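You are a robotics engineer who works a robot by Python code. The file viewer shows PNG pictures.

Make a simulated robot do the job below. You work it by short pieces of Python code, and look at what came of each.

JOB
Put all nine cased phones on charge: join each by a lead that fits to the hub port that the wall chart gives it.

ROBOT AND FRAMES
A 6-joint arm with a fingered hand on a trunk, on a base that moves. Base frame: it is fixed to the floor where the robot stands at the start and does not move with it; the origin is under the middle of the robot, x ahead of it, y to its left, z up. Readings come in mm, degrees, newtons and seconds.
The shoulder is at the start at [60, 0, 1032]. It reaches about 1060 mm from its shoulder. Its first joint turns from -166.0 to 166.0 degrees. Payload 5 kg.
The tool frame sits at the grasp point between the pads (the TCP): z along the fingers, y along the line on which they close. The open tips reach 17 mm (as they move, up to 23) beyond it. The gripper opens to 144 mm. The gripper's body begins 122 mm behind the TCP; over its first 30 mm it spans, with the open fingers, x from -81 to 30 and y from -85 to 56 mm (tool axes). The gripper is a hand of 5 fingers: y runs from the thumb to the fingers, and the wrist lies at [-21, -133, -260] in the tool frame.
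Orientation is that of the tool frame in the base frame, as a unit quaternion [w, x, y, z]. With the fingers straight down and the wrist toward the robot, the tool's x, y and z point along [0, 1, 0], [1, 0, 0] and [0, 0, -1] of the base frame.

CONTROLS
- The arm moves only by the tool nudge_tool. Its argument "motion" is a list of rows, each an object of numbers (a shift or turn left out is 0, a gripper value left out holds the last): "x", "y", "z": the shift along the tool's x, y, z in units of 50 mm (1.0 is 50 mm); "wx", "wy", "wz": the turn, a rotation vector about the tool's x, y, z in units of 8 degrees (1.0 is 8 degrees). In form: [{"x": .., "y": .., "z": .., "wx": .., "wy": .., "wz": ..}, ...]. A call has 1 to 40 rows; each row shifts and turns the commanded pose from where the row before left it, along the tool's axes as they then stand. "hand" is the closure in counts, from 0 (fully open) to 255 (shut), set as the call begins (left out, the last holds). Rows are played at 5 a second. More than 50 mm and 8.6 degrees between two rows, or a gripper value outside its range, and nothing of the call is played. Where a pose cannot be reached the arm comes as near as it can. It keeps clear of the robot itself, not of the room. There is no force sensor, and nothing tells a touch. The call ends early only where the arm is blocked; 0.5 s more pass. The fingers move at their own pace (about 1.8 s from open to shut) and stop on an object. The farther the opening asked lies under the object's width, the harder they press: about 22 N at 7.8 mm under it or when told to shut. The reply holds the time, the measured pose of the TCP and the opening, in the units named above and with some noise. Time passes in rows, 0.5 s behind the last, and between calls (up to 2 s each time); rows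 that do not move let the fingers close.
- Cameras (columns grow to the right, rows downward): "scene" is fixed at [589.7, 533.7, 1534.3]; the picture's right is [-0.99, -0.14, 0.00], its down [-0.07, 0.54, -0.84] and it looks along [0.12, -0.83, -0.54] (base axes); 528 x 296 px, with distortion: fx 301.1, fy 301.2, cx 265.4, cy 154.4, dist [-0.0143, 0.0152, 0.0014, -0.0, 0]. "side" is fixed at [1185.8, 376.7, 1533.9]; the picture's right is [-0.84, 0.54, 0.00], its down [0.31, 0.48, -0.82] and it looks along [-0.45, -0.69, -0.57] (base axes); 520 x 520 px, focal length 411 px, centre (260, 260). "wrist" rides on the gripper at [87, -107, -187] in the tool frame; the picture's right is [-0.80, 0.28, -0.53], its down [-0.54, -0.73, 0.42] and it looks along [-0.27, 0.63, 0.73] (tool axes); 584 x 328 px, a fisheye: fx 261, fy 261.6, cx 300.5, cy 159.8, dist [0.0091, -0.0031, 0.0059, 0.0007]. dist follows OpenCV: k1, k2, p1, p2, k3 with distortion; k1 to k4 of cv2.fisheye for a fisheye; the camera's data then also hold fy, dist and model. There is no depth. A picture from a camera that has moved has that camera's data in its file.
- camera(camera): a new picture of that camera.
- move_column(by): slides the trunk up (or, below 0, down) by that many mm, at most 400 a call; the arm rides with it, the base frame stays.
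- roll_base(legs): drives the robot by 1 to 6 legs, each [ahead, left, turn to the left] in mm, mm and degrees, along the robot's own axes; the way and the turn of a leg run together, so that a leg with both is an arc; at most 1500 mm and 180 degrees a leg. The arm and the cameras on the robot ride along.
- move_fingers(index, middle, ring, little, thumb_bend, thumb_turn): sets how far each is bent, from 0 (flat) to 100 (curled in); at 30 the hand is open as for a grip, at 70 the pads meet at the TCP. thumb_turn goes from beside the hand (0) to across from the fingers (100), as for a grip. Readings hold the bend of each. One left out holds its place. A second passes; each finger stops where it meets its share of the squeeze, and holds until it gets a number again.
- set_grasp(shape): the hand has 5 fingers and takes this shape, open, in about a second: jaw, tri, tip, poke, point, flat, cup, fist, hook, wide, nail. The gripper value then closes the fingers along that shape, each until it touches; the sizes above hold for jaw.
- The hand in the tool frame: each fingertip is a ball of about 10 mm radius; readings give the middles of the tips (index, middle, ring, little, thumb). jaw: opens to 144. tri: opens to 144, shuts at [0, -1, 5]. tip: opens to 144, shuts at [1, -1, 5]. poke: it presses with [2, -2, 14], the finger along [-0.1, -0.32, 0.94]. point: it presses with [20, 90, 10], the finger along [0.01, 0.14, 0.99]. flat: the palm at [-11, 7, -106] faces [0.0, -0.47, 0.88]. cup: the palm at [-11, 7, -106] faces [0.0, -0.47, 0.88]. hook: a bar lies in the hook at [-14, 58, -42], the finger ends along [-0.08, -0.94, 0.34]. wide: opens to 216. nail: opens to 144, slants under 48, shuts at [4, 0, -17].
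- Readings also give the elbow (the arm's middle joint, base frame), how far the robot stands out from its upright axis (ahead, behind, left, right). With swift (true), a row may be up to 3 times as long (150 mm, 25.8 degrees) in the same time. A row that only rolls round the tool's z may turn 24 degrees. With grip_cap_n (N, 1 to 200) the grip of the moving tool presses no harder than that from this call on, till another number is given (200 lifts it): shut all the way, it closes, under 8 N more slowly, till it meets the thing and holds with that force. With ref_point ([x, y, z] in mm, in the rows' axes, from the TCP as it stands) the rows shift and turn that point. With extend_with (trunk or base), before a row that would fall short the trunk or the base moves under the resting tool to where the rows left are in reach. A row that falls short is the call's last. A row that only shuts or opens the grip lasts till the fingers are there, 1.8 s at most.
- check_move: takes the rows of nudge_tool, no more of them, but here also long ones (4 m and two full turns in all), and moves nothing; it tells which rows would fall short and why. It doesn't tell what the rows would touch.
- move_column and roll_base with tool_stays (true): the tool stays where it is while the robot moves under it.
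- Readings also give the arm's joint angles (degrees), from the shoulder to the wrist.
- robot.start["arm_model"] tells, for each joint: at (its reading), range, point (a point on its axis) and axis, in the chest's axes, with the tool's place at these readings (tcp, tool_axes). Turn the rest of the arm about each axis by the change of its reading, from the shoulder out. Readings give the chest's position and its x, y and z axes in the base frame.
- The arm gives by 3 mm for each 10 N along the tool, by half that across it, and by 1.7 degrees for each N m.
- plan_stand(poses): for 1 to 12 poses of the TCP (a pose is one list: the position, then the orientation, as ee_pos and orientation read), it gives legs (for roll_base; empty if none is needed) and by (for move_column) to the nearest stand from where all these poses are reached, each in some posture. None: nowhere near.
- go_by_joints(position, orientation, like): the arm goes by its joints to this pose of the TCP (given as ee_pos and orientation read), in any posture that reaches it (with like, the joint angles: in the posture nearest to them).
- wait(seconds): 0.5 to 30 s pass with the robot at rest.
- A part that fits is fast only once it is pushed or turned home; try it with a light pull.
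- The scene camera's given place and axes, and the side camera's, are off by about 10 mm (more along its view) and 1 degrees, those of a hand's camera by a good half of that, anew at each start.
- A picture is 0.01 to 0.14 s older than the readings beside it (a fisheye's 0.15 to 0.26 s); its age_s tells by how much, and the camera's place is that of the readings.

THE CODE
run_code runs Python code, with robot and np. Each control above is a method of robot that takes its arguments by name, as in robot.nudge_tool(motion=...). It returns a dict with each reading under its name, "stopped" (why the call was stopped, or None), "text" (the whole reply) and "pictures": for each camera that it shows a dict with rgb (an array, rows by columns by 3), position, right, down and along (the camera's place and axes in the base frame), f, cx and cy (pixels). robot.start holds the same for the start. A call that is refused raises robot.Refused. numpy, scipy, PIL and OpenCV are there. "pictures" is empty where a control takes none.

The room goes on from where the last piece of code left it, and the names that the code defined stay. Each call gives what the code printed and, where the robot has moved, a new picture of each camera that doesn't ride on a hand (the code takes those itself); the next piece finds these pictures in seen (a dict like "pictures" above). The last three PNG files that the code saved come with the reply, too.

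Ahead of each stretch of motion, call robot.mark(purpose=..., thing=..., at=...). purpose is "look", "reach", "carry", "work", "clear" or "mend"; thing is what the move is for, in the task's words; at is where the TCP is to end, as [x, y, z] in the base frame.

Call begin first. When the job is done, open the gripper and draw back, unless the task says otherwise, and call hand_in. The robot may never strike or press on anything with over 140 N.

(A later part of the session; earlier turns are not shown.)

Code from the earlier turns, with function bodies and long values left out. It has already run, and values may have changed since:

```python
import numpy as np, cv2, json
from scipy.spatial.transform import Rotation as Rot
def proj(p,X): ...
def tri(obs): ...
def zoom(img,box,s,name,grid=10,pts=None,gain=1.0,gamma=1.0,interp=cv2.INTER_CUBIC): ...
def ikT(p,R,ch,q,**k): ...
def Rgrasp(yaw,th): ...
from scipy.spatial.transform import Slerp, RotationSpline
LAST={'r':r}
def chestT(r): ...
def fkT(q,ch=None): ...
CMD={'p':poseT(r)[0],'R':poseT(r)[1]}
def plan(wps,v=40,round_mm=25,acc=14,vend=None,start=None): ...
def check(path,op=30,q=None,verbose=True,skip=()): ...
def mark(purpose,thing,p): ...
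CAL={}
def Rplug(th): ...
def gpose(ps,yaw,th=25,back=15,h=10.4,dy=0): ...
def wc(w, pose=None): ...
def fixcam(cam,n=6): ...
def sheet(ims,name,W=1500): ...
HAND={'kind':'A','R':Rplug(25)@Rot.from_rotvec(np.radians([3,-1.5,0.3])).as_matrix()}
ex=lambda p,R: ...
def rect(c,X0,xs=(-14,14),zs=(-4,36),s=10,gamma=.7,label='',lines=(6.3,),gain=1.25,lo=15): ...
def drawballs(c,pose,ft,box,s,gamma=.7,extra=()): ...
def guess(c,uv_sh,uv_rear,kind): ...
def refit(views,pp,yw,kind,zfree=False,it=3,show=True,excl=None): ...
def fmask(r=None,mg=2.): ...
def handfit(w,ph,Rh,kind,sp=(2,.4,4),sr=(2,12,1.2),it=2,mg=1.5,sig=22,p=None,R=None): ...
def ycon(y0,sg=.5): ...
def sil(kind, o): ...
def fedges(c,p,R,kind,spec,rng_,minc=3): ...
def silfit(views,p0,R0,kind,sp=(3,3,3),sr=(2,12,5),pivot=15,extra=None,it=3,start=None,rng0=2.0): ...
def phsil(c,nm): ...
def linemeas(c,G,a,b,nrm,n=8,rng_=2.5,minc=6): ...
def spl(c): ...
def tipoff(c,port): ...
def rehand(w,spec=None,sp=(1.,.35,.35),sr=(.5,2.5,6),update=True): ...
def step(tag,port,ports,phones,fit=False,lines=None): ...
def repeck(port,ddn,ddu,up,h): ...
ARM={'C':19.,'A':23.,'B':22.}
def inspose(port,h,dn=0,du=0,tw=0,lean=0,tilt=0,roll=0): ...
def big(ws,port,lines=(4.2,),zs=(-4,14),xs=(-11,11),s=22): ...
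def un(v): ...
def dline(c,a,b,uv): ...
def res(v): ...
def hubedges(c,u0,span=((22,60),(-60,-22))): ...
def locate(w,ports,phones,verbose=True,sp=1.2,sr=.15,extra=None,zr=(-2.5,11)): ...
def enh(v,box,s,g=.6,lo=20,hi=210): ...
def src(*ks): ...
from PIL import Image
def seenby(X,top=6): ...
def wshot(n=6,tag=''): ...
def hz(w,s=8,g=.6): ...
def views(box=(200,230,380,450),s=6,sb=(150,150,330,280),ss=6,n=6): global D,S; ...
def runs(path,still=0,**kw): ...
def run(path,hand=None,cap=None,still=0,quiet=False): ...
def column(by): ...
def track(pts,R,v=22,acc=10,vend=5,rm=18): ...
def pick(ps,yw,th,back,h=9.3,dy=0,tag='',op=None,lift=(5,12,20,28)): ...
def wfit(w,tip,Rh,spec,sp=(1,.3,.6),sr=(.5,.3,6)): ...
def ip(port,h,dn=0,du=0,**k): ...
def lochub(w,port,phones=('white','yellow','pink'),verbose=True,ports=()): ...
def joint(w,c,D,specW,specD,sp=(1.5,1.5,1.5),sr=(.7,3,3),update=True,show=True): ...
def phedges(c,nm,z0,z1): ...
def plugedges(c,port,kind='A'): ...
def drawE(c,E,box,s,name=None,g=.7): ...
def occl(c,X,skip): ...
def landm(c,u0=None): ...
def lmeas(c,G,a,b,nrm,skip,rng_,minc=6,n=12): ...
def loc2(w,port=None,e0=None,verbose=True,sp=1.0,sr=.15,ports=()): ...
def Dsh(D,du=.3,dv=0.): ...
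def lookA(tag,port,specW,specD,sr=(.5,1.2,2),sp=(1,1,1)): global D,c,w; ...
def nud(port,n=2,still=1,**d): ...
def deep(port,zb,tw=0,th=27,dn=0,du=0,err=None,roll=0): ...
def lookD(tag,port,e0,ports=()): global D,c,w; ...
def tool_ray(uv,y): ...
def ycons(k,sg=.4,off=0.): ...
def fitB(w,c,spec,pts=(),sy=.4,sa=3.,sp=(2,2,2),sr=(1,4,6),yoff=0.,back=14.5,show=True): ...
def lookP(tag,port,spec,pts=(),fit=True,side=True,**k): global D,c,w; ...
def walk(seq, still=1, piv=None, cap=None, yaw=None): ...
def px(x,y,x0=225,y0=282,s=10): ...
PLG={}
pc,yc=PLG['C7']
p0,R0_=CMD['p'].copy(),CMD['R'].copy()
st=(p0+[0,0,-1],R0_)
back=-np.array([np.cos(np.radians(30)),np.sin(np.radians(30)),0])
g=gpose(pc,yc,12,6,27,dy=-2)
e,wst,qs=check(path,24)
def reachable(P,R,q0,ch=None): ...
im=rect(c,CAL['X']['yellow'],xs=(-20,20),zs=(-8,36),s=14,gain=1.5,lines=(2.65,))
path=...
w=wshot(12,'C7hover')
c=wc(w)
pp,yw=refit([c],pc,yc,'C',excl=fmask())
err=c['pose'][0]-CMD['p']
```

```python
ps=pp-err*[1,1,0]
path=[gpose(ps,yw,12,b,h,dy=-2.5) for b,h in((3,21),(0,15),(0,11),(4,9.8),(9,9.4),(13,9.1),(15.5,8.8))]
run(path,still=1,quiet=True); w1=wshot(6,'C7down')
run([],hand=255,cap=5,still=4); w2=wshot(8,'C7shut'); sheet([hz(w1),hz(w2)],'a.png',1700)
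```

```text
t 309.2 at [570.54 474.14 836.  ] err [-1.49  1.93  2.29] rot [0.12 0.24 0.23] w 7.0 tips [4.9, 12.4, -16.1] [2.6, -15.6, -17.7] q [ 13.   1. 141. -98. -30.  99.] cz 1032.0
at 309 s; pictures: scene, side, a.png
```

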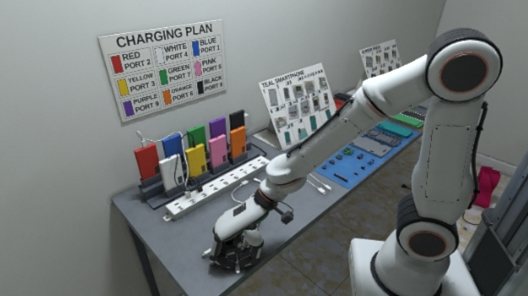

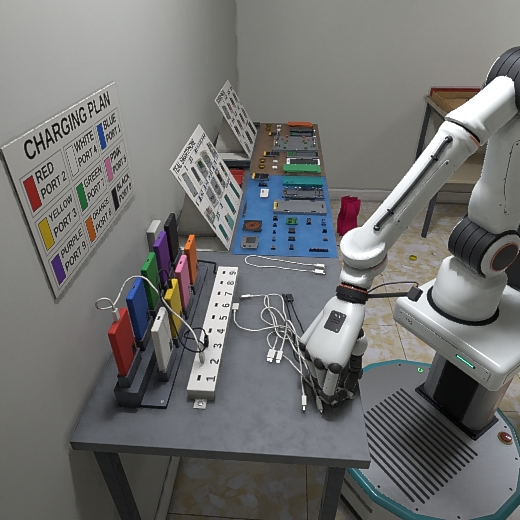

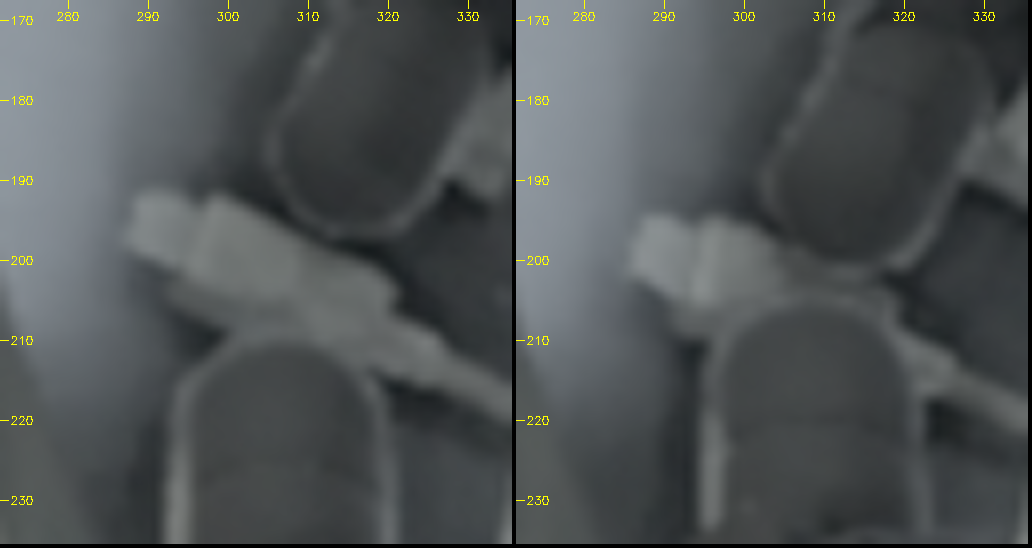

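```python
mark('carry','white lead, phone end, out of the pile to the white phone',CAL['X']['white']+[10,0,20])
p0,R0_=CMD['p'].copy(),CMD['R'].copy()
lift=[(p0+[0,0,z],R0_) for z in (6,14,22)]
run(lift,quiet=True)
path=plan([(p0+[30,-8,110],Rgrasp(148,8)),(np.array([680,455,1130.]),Rgrasp(165,-8))],v=30,acc=12,vend=8)
check(path,8); run(path,cap=15,still=1); views(box=(215,230,380,430),s=6,n=3)
w=wshot(6,'C7ex1'); Image.fromarray(hz(w,8)).save('c.png')
```

```text
rows 12 ikerr 0.0 qend [  17.   -7.  102. -131.  -70.  132.] qmin [  13.   -9.  102. -131.  -70.  111.] qmax [  17.   -3.  140. -108.  -32.  132.] dq [1. 2. 5. 6. 5. 6.]
  clear {'table': (29.4, 0, 0)}
t 313.2 at [ 681.24  455.36 1128.6 ] err [ 1.24  0.36 -1.4 ] rot [0.37 0.37 0.01] w 4.7 tips [5.1, 11.9, -15.1] [3.3, -16.0, -18.0] q [  17.   -6.  101. -130.  -70.  132.] cz 1031.9
at 317 s; pictures: scene, side, a.png, b.png, c.png
```

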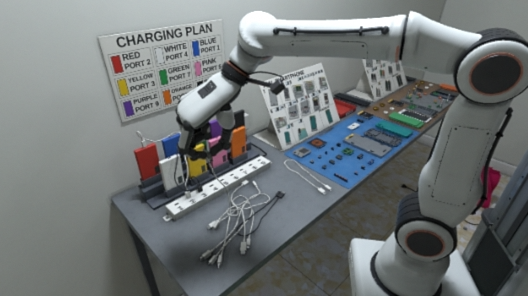

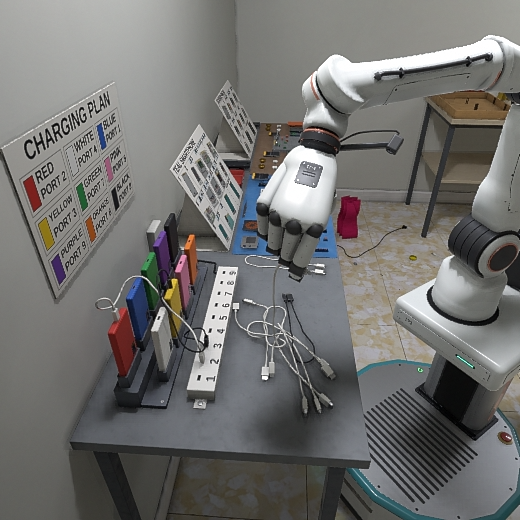

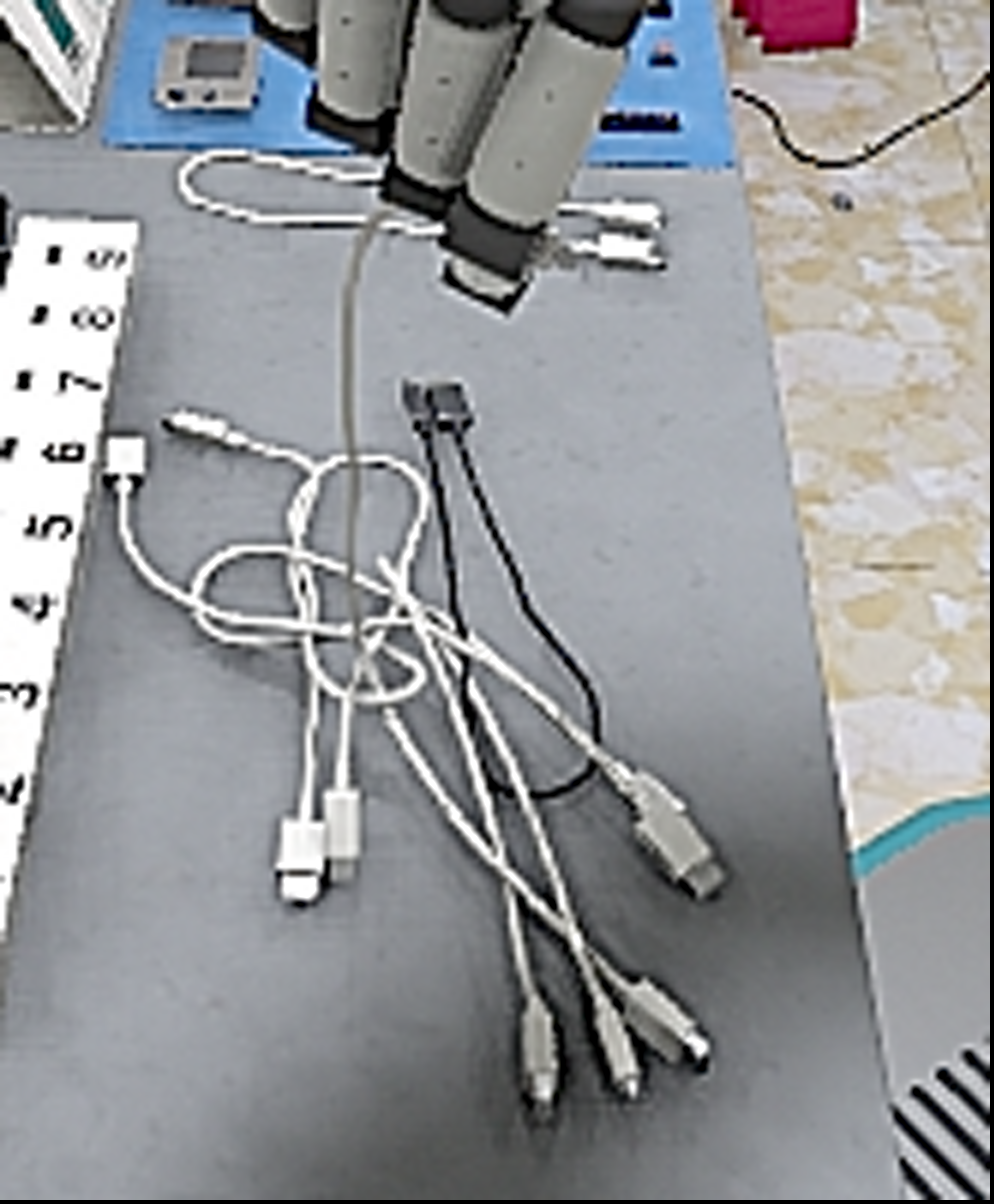

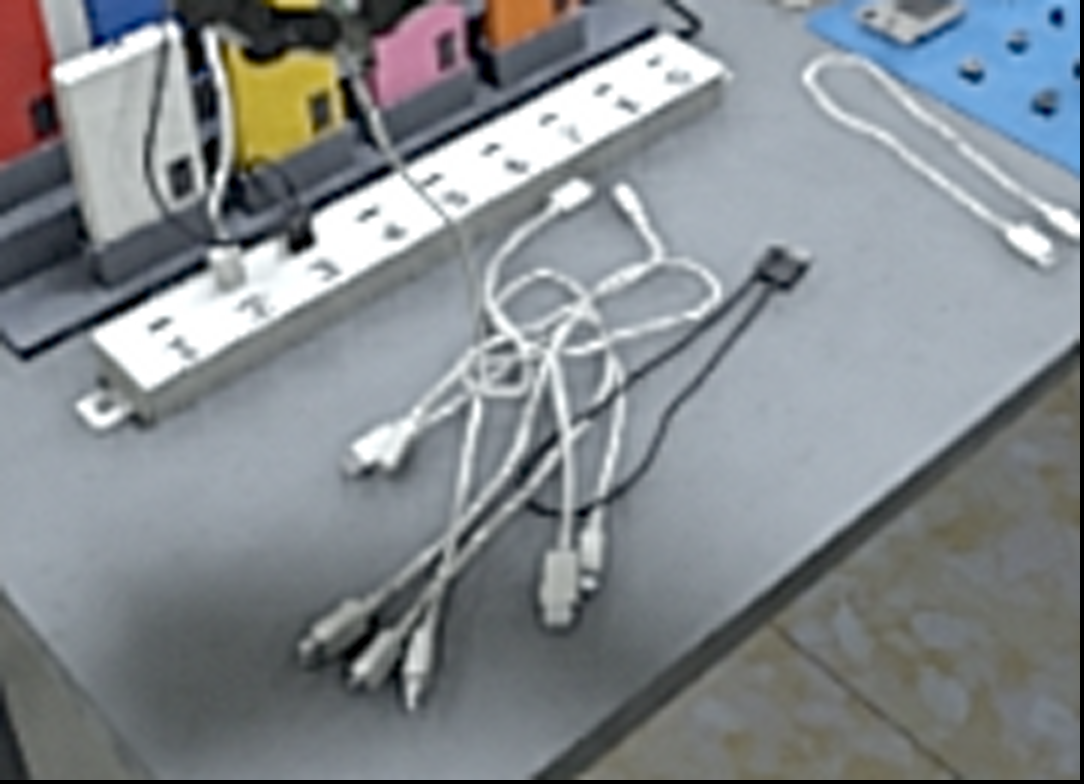

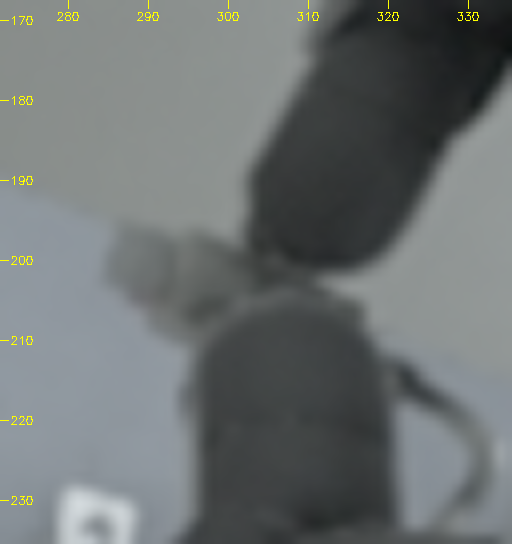

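```python
def shake(top0,top1,R1,n=4,dip=55,lat=(0,0,0)):
    p0,R0=CMD['p'].copy(),CMD['R'].copy(); sl=Slerp([0,1],Rot.from_matrix([R0,R1])); path=[]
    for i in range(n):
        t=(i+1)/n; P=np.array(top0,float)*(1-t)+np.array(top1,float)*t; R=sl(t).as_matrix()
        path+=[(P-[0,0,dip+(top1[2]-top0[2])/n*.5]+np.array(lat)*(-1)**i,sl(t-.5/n).as_matrix()),(P,R)]
    e,_,qs=check(path,8); assert e<1
    return runs(path,still=1,swift=True)
mark('work','white lead: shake it free of the pile',np.array([700,450,1250.]))
shake(CMD['p'],[700,450,1250],Rgrasp(172,-15),n=4,dip=50); views(box=(215,230,380,430),s=6,n=3)
```

```text
rows 8 ikerr 0.0 qend [  18.   -3.   82. -127.  -86.  136.] qmin [  17.   -6.   82. -131.  -86.  126.] qmax [  18.   -3.  106. -127.  -65.  136.] dq [ 0.  2. 11.  2. 10.  7.]
  clear {}
t 319.3 at [ 701.53  449.71 1249.8 ] err [ 1.53 -0.29 -0.2 ] w 4.7 tips [5.2, 11.5, -16.1] [4.3, -15.0, -17.4] q [  18.   -3.   82. -127.  -87.  136.]
at 320 s; pictures: scene, side, a.png, b.png
```

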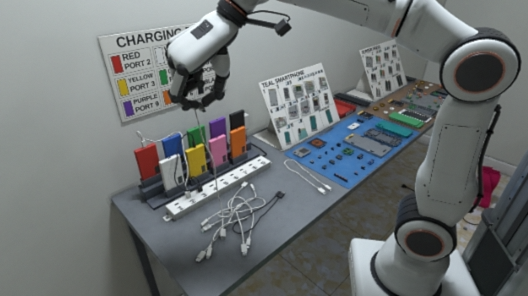

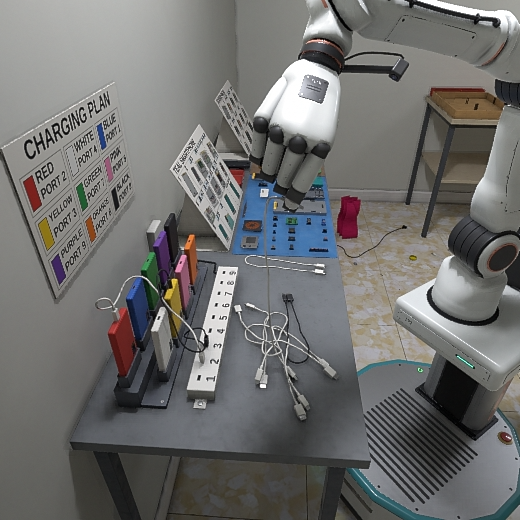

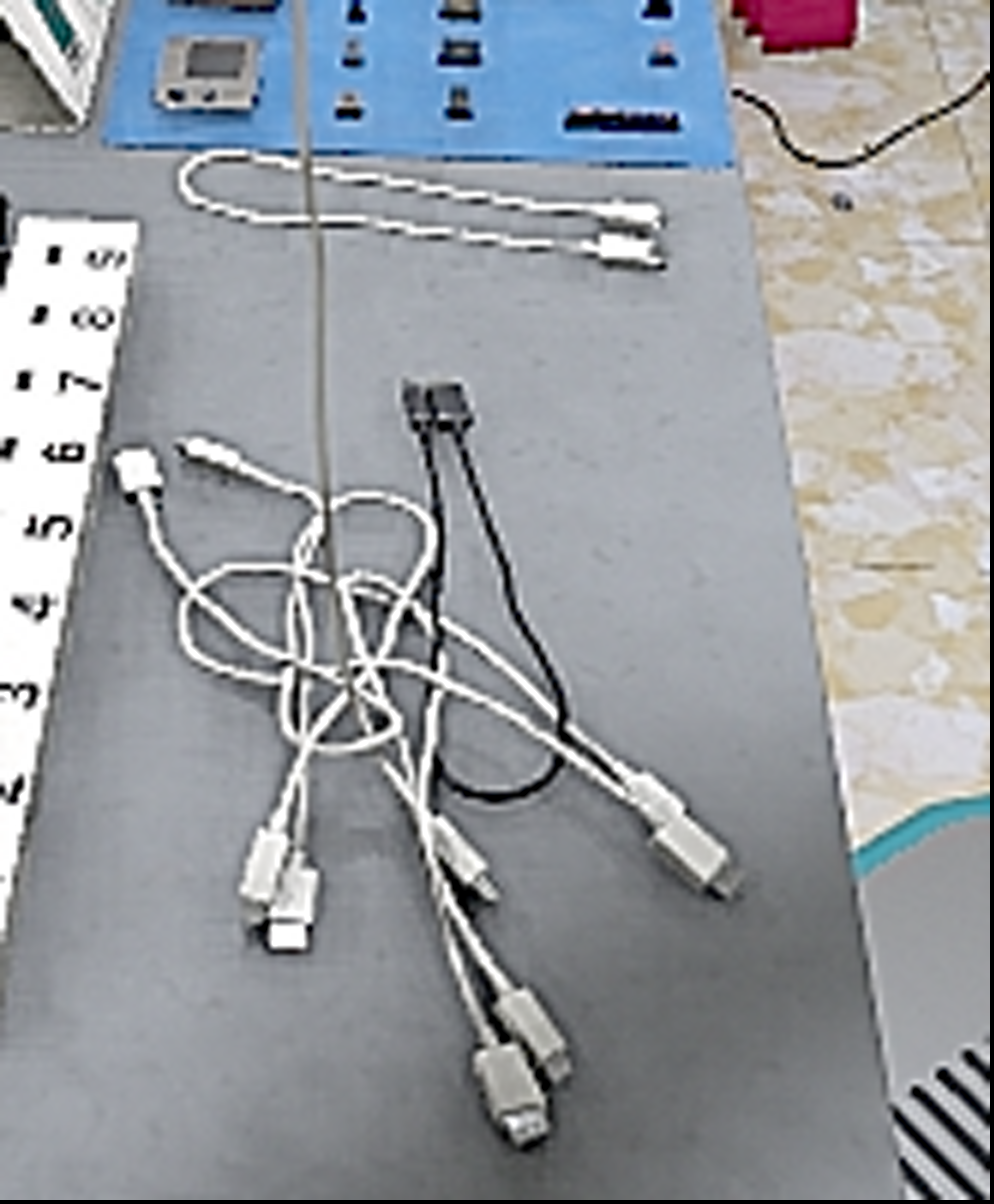

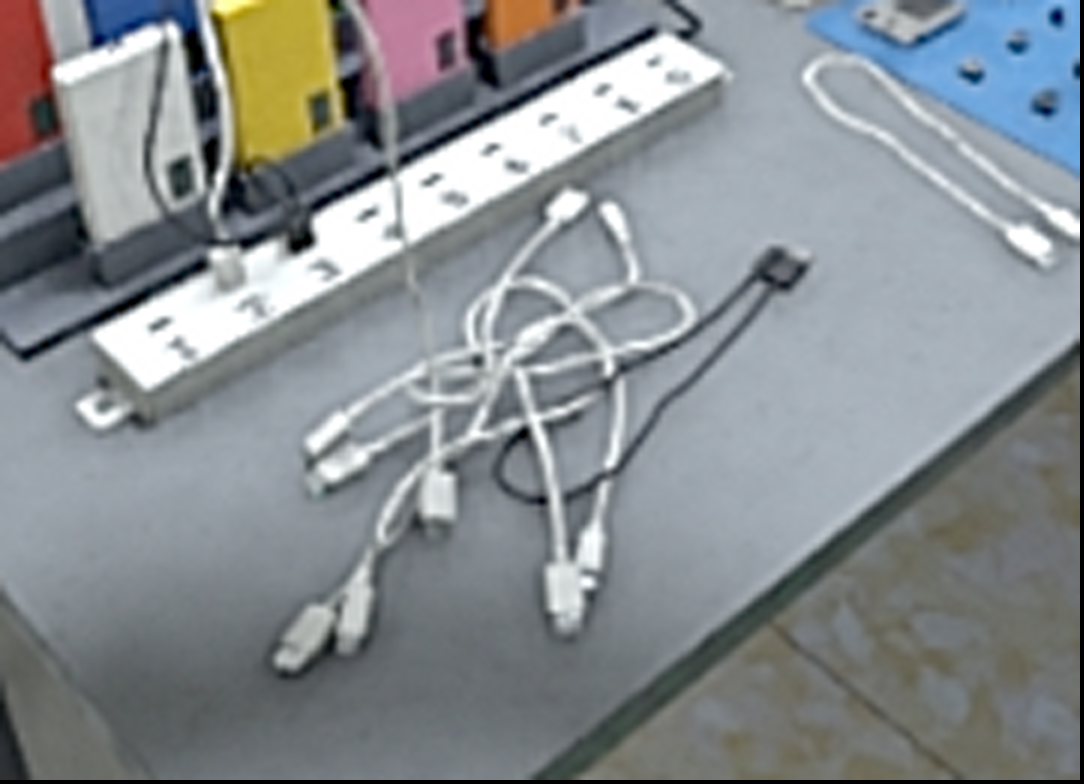

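```python
shake(CMD['p'],[700,450,1365],Rgrasp(175,-22),n=4,dip=55,lat=(0,8,0)); views(box=(215,230,380,430),s=6,n=3)
```

```text
rows 8 ikerr 0.0 qend [  17.    1.   60. -124. -101.  144.] qmin [  16.   -6.   60. -130. -101.  130.] qmax [  19.    1.   90. -124.  -78.  144.] dq [ 1.  6. 17.  4. 12. 10.]
  clear {}
t 322.2 at [ 703.42  451.03 1365.9 ] err [3.42 1.03 0.9 ] w 4.5 tips [5.2, 11.5, -16.1] [3.4, -14.7, -18.5] q [  17.    2.   59. -123. -101.  144.]
at 323 s; pictures: scene, side, a.png, b.png
```

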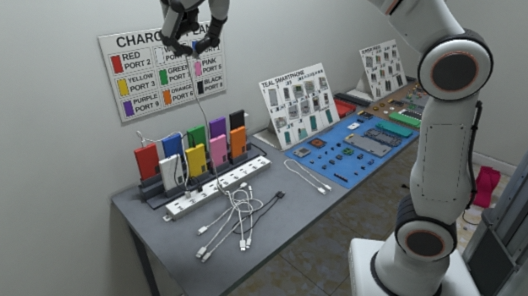

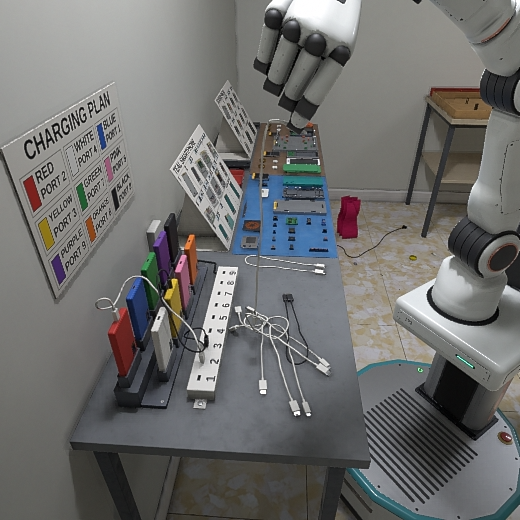

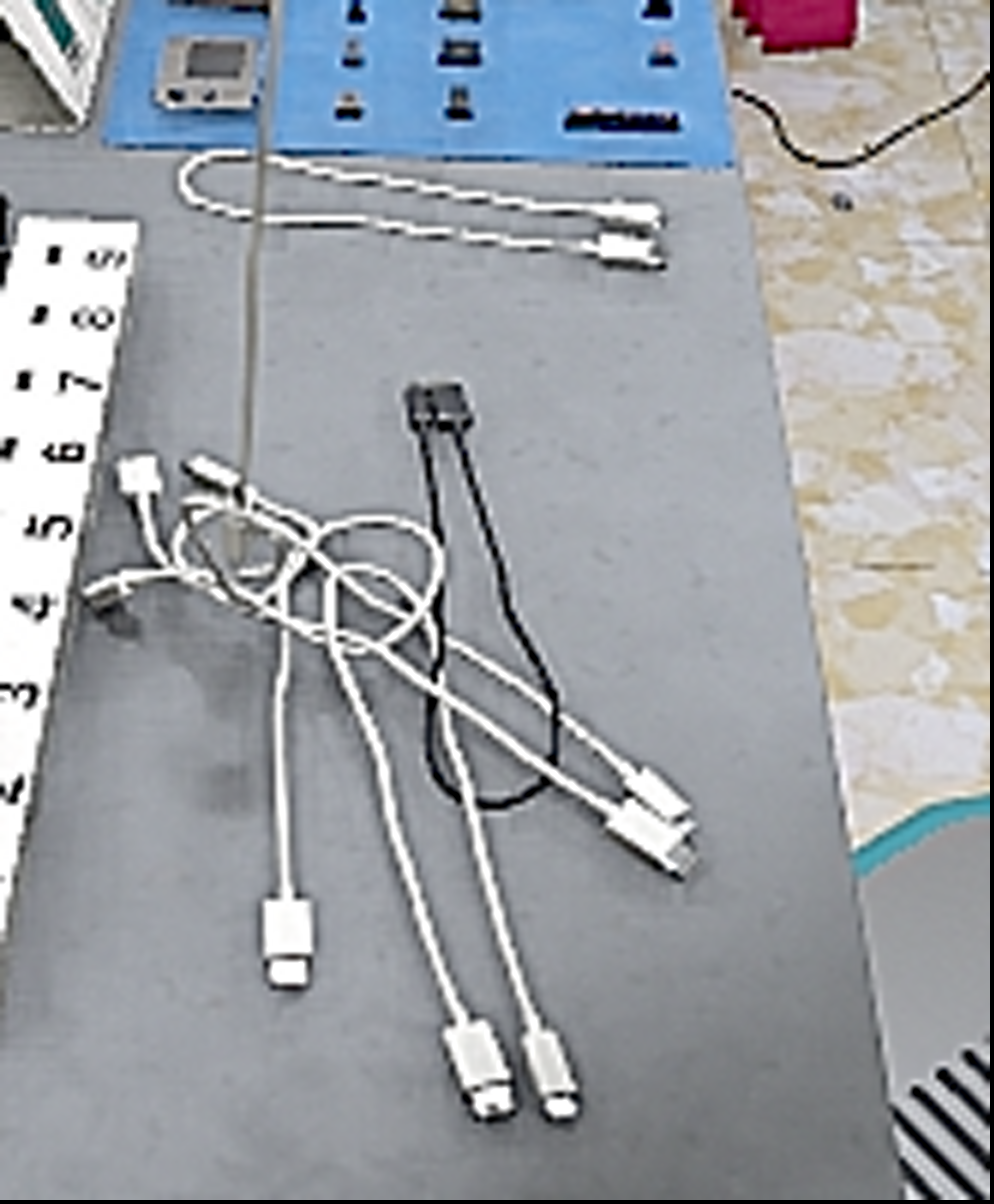

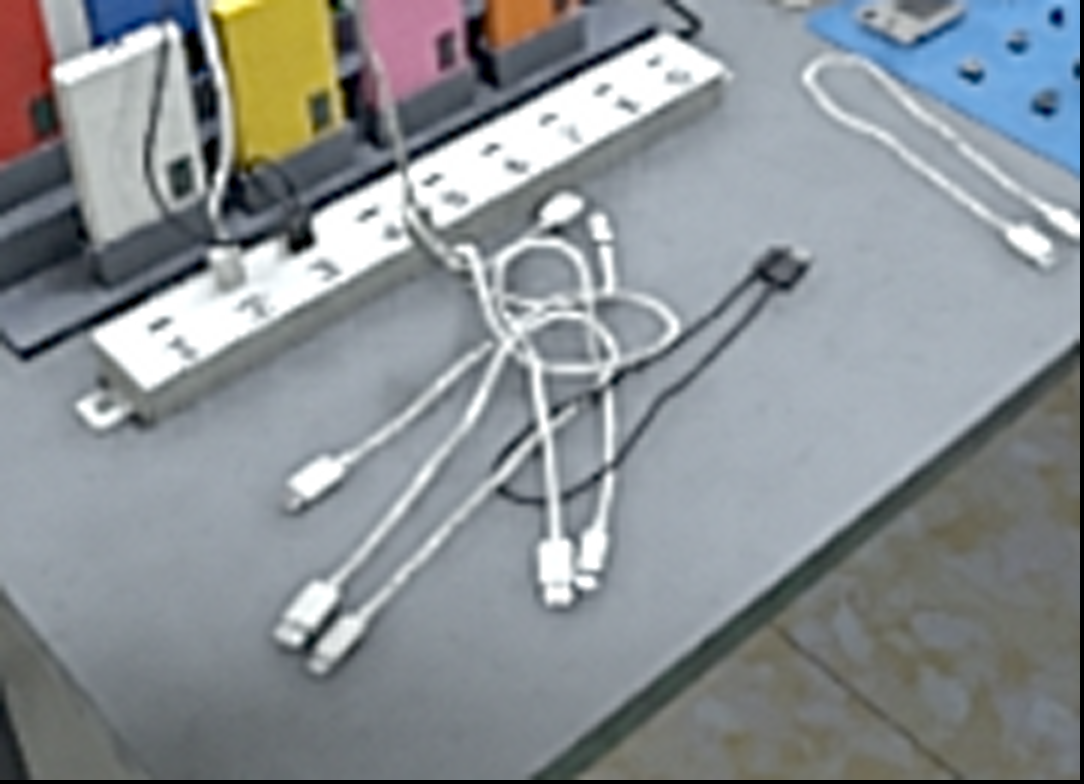

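```python
shake(CMD['p'],[700,455,1420],Rgrasp(175,-27),n=3,dip=75,lat=(10,0,0)); views(box=(215,230,380,430),s=6,n=1)
```

```text
rows 6 ikerr 0.0 qend [  15.    5.   48. -125. -106.  149.] qmin [  15.   -7.   48. -131. -106.  133.] qmax [  17.    5.   77. -125.  -87.  149.] dq [ 1. 10. 25.  6. 18. 14.]
  clear {}
t 325.5 at [ 704.1   455.07 1421.  ] err [4.1  0.07 1.  ] w 4.9 tips [5.2, 11.5, -16.1] [4.3, -15.0, -18.7] q [  15.    6.   46. -124. -108.  150.]
at 326 s; pictures: scene, side, a.png, b.png
```

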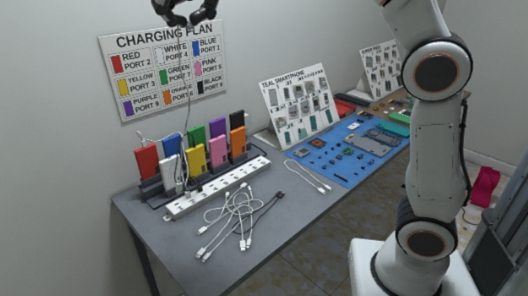

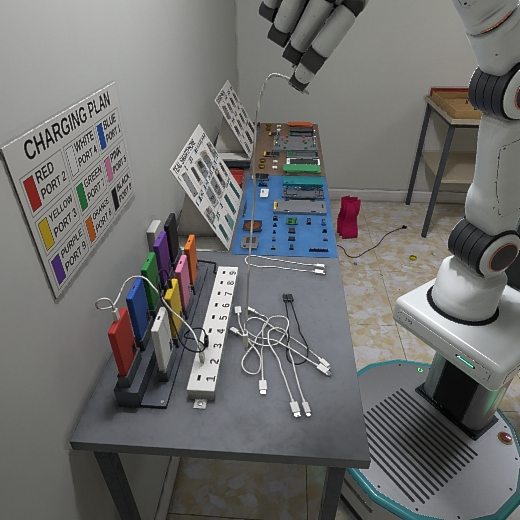

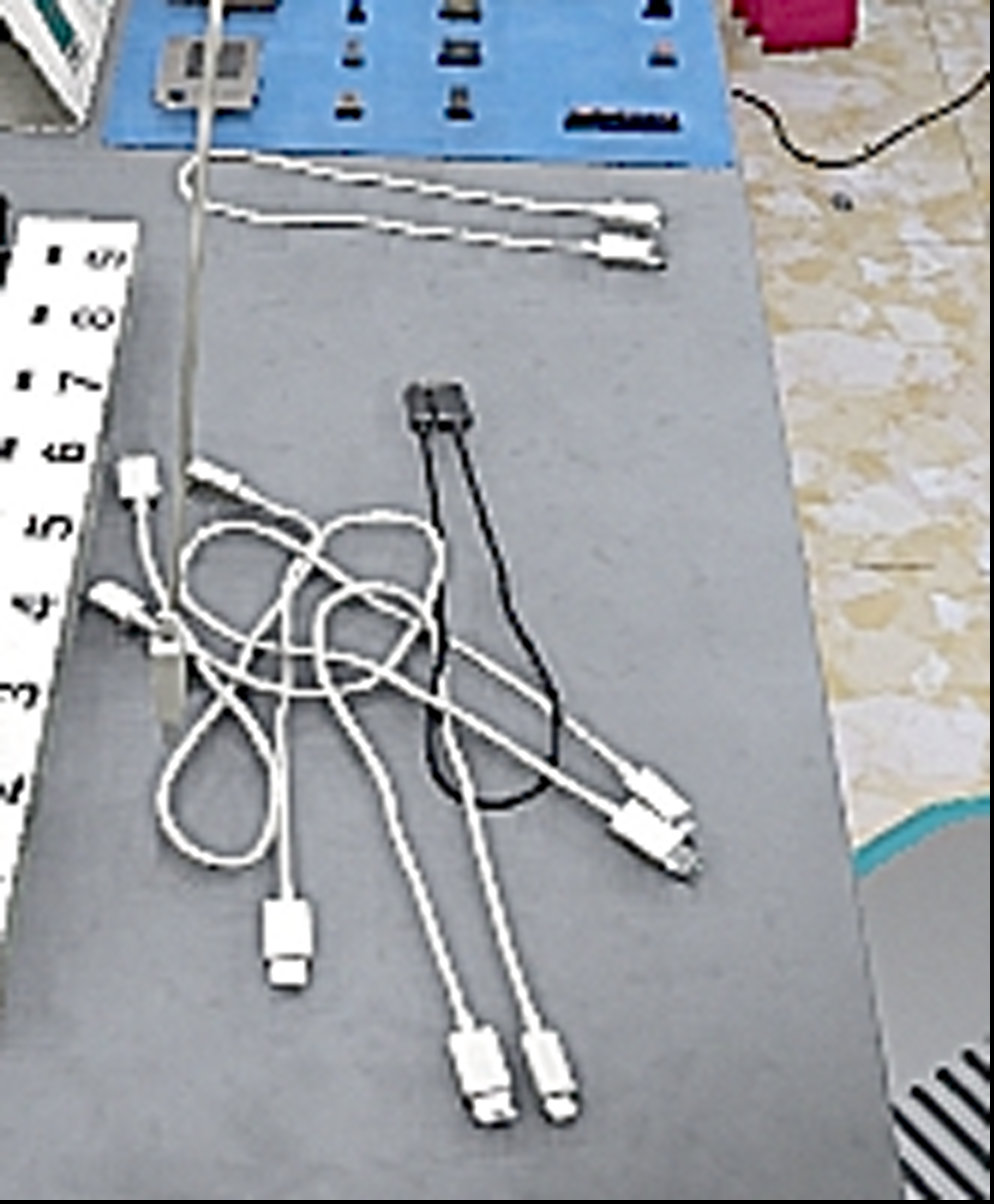

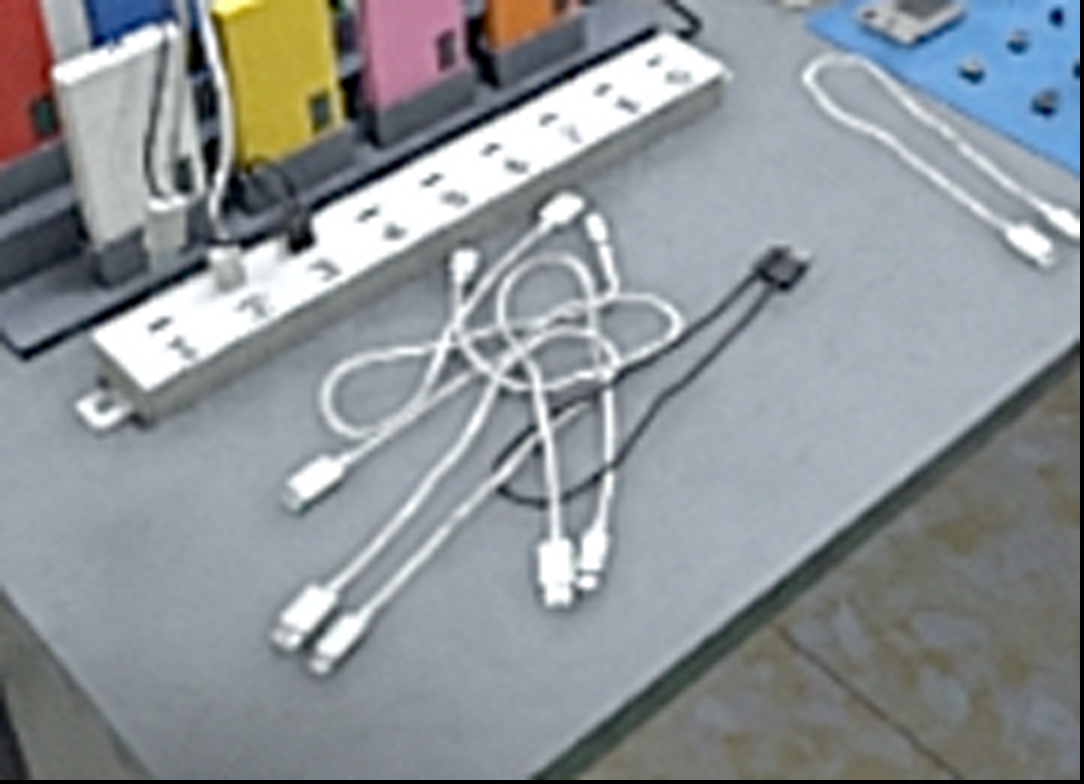

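```python
w=wshot(10,'C7free'); D=fixcam('side',4); S=fixcam('scene',4)
sheet([hz(w,10,.6),zoom(D['avg'],(275,55,325,105),14,None,gamma=.7),zoom(D['avg'],(225,295,285,365),10,None,gamma=.8),zoom(S['avg'],(165,150,235,220),10,None,gamma=.8)],'a.png',1750)
```

```text
at 330 s; pictures: a.png
```

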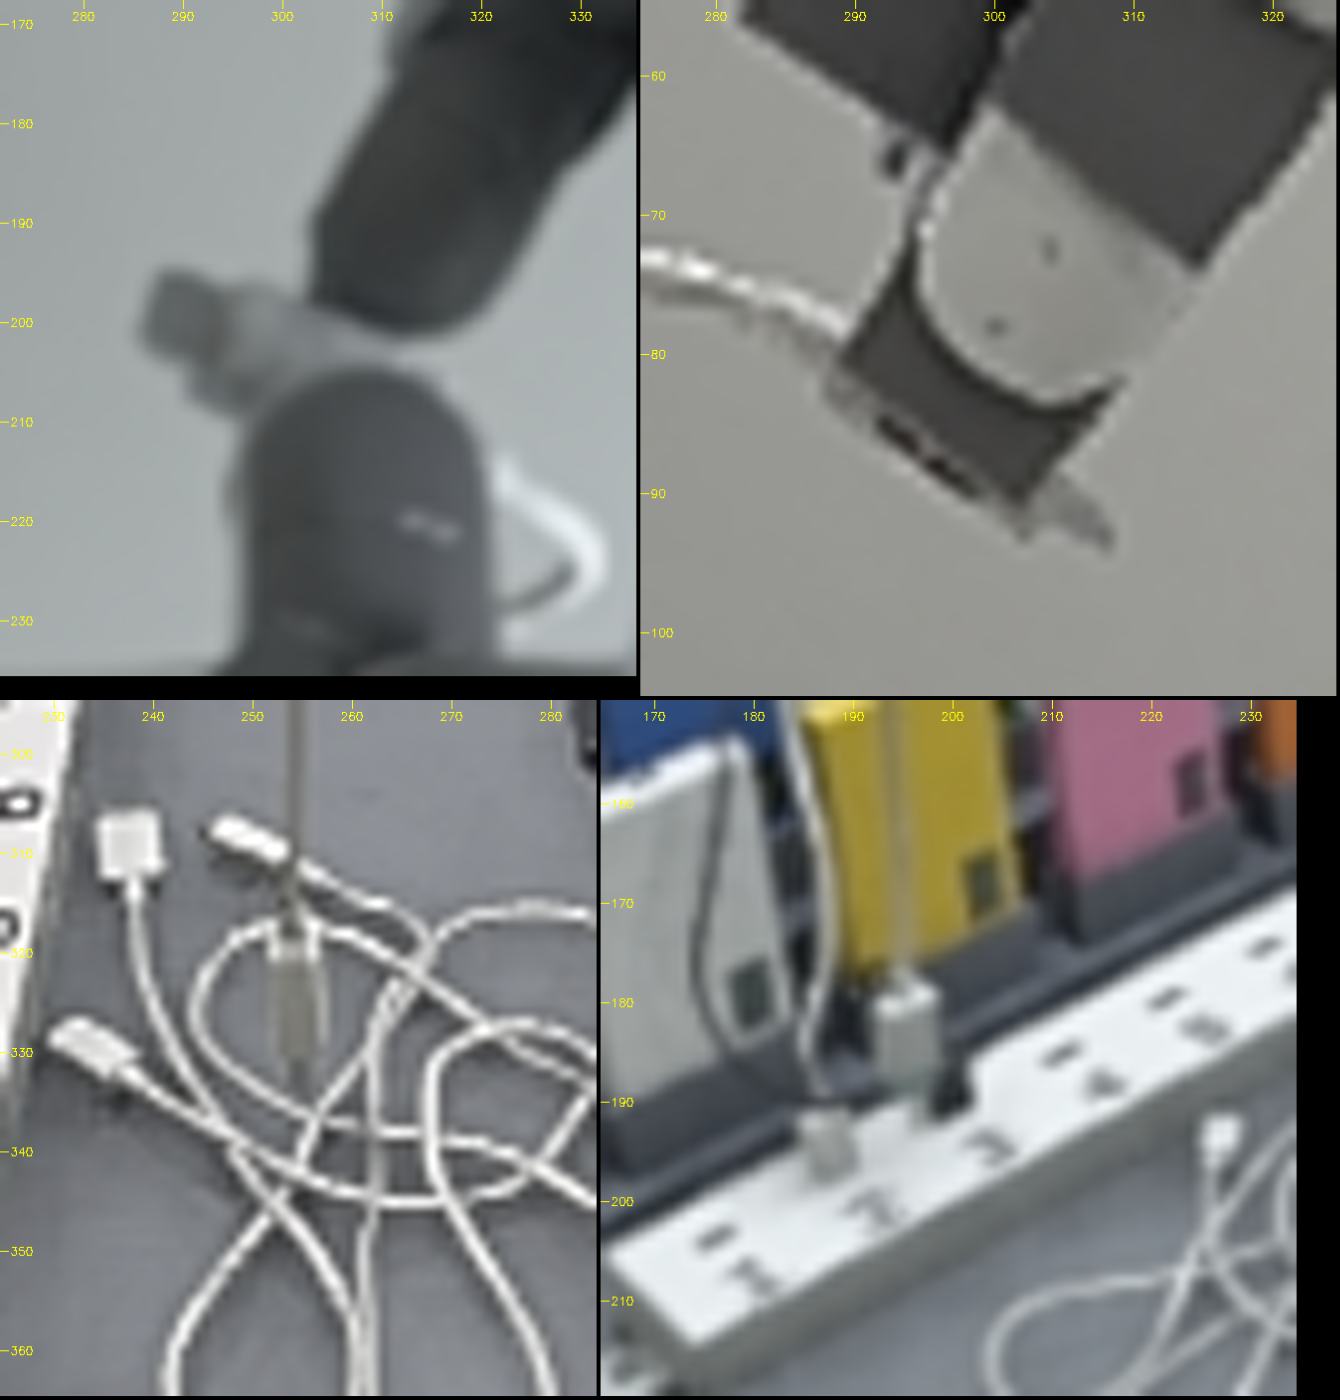

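```python
c=wc(w); P_,R_=c['pose']
for th in(0,5,10,15): 
    a=proj(D,np.array([P_+R_@(np.array([3.6,-2,-8.])+Rplug(th)[:,0]*s) for s in(-15,20)])); d=a[1]-a[0]; print(th,np.degrees(np.arctan2(d[1],d[0])).round(1),a.round(1).tolist())
X,e=tri([(D,[308,93.3]),(c,[286.5,199])]); print(R_.T@(X-P_),e)
X,e=tri([(D,[254.5,330]),(S,[195.5,189])]); print(X,e,P_)
ft=np.array(LAST['r']['fingertips'])
Image.fromarray(drawballs(D,(P_,R_),ft[[0,4]],np.array([280,65,320,100]),28)).save('a.png')
```

```text
0 30.1 [[286.8, 78.3], [310.7, 92.1]]
5 35.3 [[287.3, 77.3], [310.0, 93.3]]
10 40.5 [[287.9, 76.4], [309.1, 94.5]]
15 45.6 [[288.6, 75.5], [308.2, 95.6]]
[21.53 -2.51 -4.89] [array([0.11, 0.14]), array([0.24, 0.14])]
[752.8  458.55 992.73] [array([0.2 , 0.88]), array([ 0.22, -0.6 ])] [ 703.28  455.39 1419.85]
at 330 s; pictures: a.png
```

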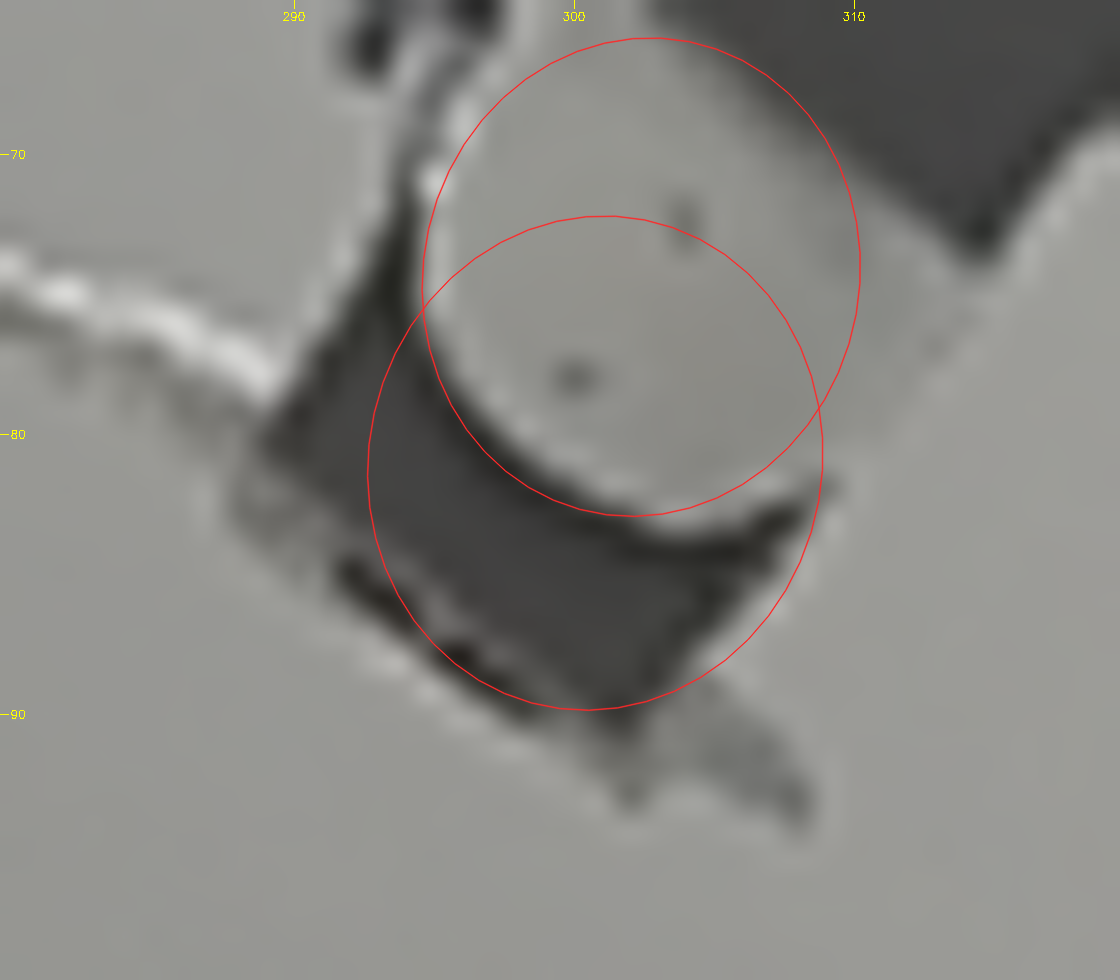

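```python
HAND.update(kind='C',R=Rplug(5)@Rot.from_rotvec(np.radians([0,0,2])).as_matrix(),tip=tool_ray([286.3,199.2],-2.5)); print(HAND['tip'])
SC=[('mF',.2,.8,0),('mN',.2,.8,0),('mE',.1,.9,0),('bF',.78,.94,0),('bN',.75,.92,0)]
im=fitB(w,c,SC,sr=(1,1.5,5),back=13); Image.fromarray(im).save('a.png')
ERR=np.array([0,1.3,-2.6]); g=ip('white',18,tw=30)
p0,R0_=CMD['p'].copy(),CMD['R'].copy(); tgt=np.array([683,543,1296.]); R1_=Rgrasp(172,-30); sl=Slerp([0,1],Rot.from_matrix([R0_,R1_]))
ts=np.cumsum([1,2,3,4,5,6,6,5,4,3,2,1])/42.; tz=np.linspace(0,1,13)[1:]
pathA=[(np.r_[(p0+(tgt-p0)*t)[:2],p0[2]+(tgt[2]-p0[2])*z],sl(t).as_matrix()) for t,z in zip(ts,tz)]
pathB=plan([(np.array([695,541,1272.]),Rgrasp(172,-31)),(np.array([765,522,1200.]),Rgrasp(180,-45)),(np.array([870,470,1110.]),Rgrasp(200,-72)),(g[0]+[-10,0,35],g[1]),g],v=34,acc=10,vend=5,start=pathA[-1])
e,wst,qs=check(pathA+pathB,8); print(g[0],'cam',g[0]+g[1]@[92,-116,-191])
```

```text
[21.72 -2.5  -4.4 ]
fit [ 0.45 -0.2   2.18 -0.21 -0.05  0.21  0.15] sd [0.28 0.36 0.7  0.98 1.39 1.15] [{'mF': (4, 0.12), 'mN': (4, 0.02), 'mE': (4, 0.0), 'bF': (4, -0.04), 'bN': (4, 0.01)}] extra [0.3 0.1] tip [22.36 -2.39 -6.55] rot [ -0.5 -15.1   2.2]
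rows 29 ikerr 0.0 qend [ 36.  30. 102. -51. -84. -15.] qmin [  -1.   -8.   52. -153. -103.  -15.] qmax [ 36.  30. 114. -51. -34. 147.] dq [ 3.  7.  5. 16.  9. 21.]
  clear {'hub': (60.7, 77, 28), 'front': (18.6, 14, 28), 'back': (31.3, 14, 28)}
[ 948.46  439.11 1036.64] cam [831.29 243.31 957.05]
at 330 s; pictures: a.png
```

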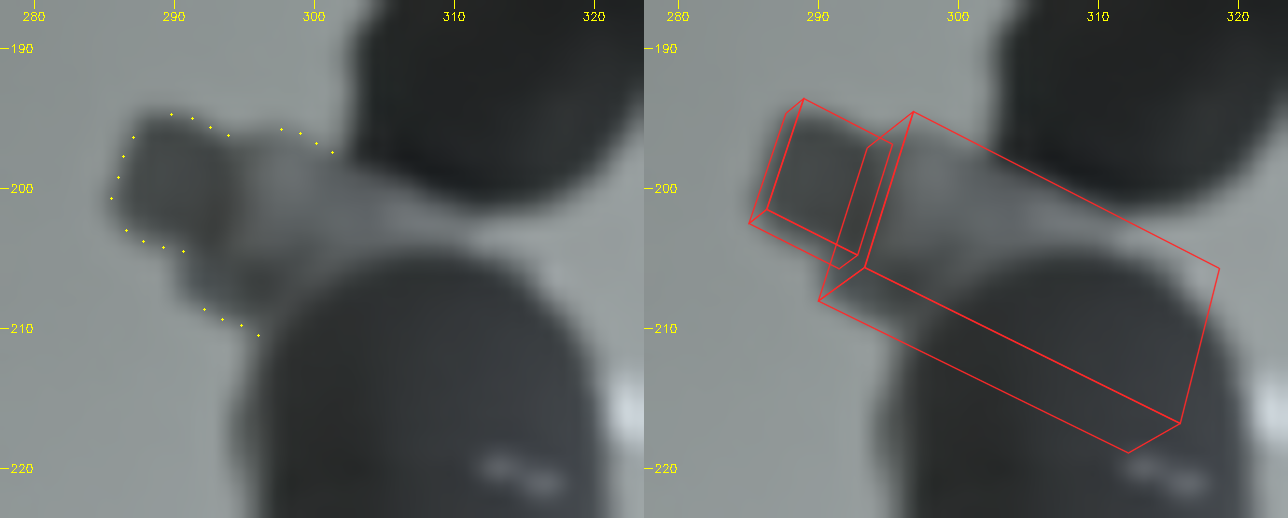

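```python
ARM['C']=19.
mark('carry','white lead: lay its hub end down, phone plug to the white phone',inspose('white',0,tw=30)[0])
run(pathA+pathB,still=2); views(box=(90,230,340,440),s=6,sb=(120,110,300,280),ss=6,n=3)
RV=[]; lookP('w0','white',SC,sp=(1,.6,1),sr=(.5,1.5,3),back=13); import shutil; shutil.copy('a.png','c.png'); sheet([enh(D,(90,230,340,440),6,g=.7,lo=10,hi=215)],'a.png',1700)
```

```text
t 336.6 at [ 949.1   439.67 1032.9 ] err [ 0.64  0.57 -3.74] rot [0.18 0.7  0.04] w 3.2 tips [5.0, 11.7, -14.6] [3.1, -14.9, -17.2] q [ 36.  30. 102. -51. -83. -14.] cz 1032.0
w0 err [-1.12  1.32 -2.45] sd [0.24 0.23 0.2 ] 3.2 [5.0, 11.7, -14.6] [3.1, -14.9, -17.2]
fit [-0.02  0.22 -1.14  0.01  0.72  2.78  0.03] sd [0.25 0.29 0.56 0.5  1.38 1.05] [{'mF': (4, -0.03), 'mN': (4, -0.07), 'mE': (4, 0.01), 'bF': (4, -0.02), 'bN': (4, 0.11)}] extra [-0.6 -0.1] tip [22.14 -3.55 -5.18] rot [ -0.9 -14.3   4.9]
tip-socket [ 0.48 -0.27 18.23] lat -0.55 along 0.01 plug rot [-2.3 -1.  30.2]
at 337 s; pictures: scene, side, b.png, c.png, a.png
```

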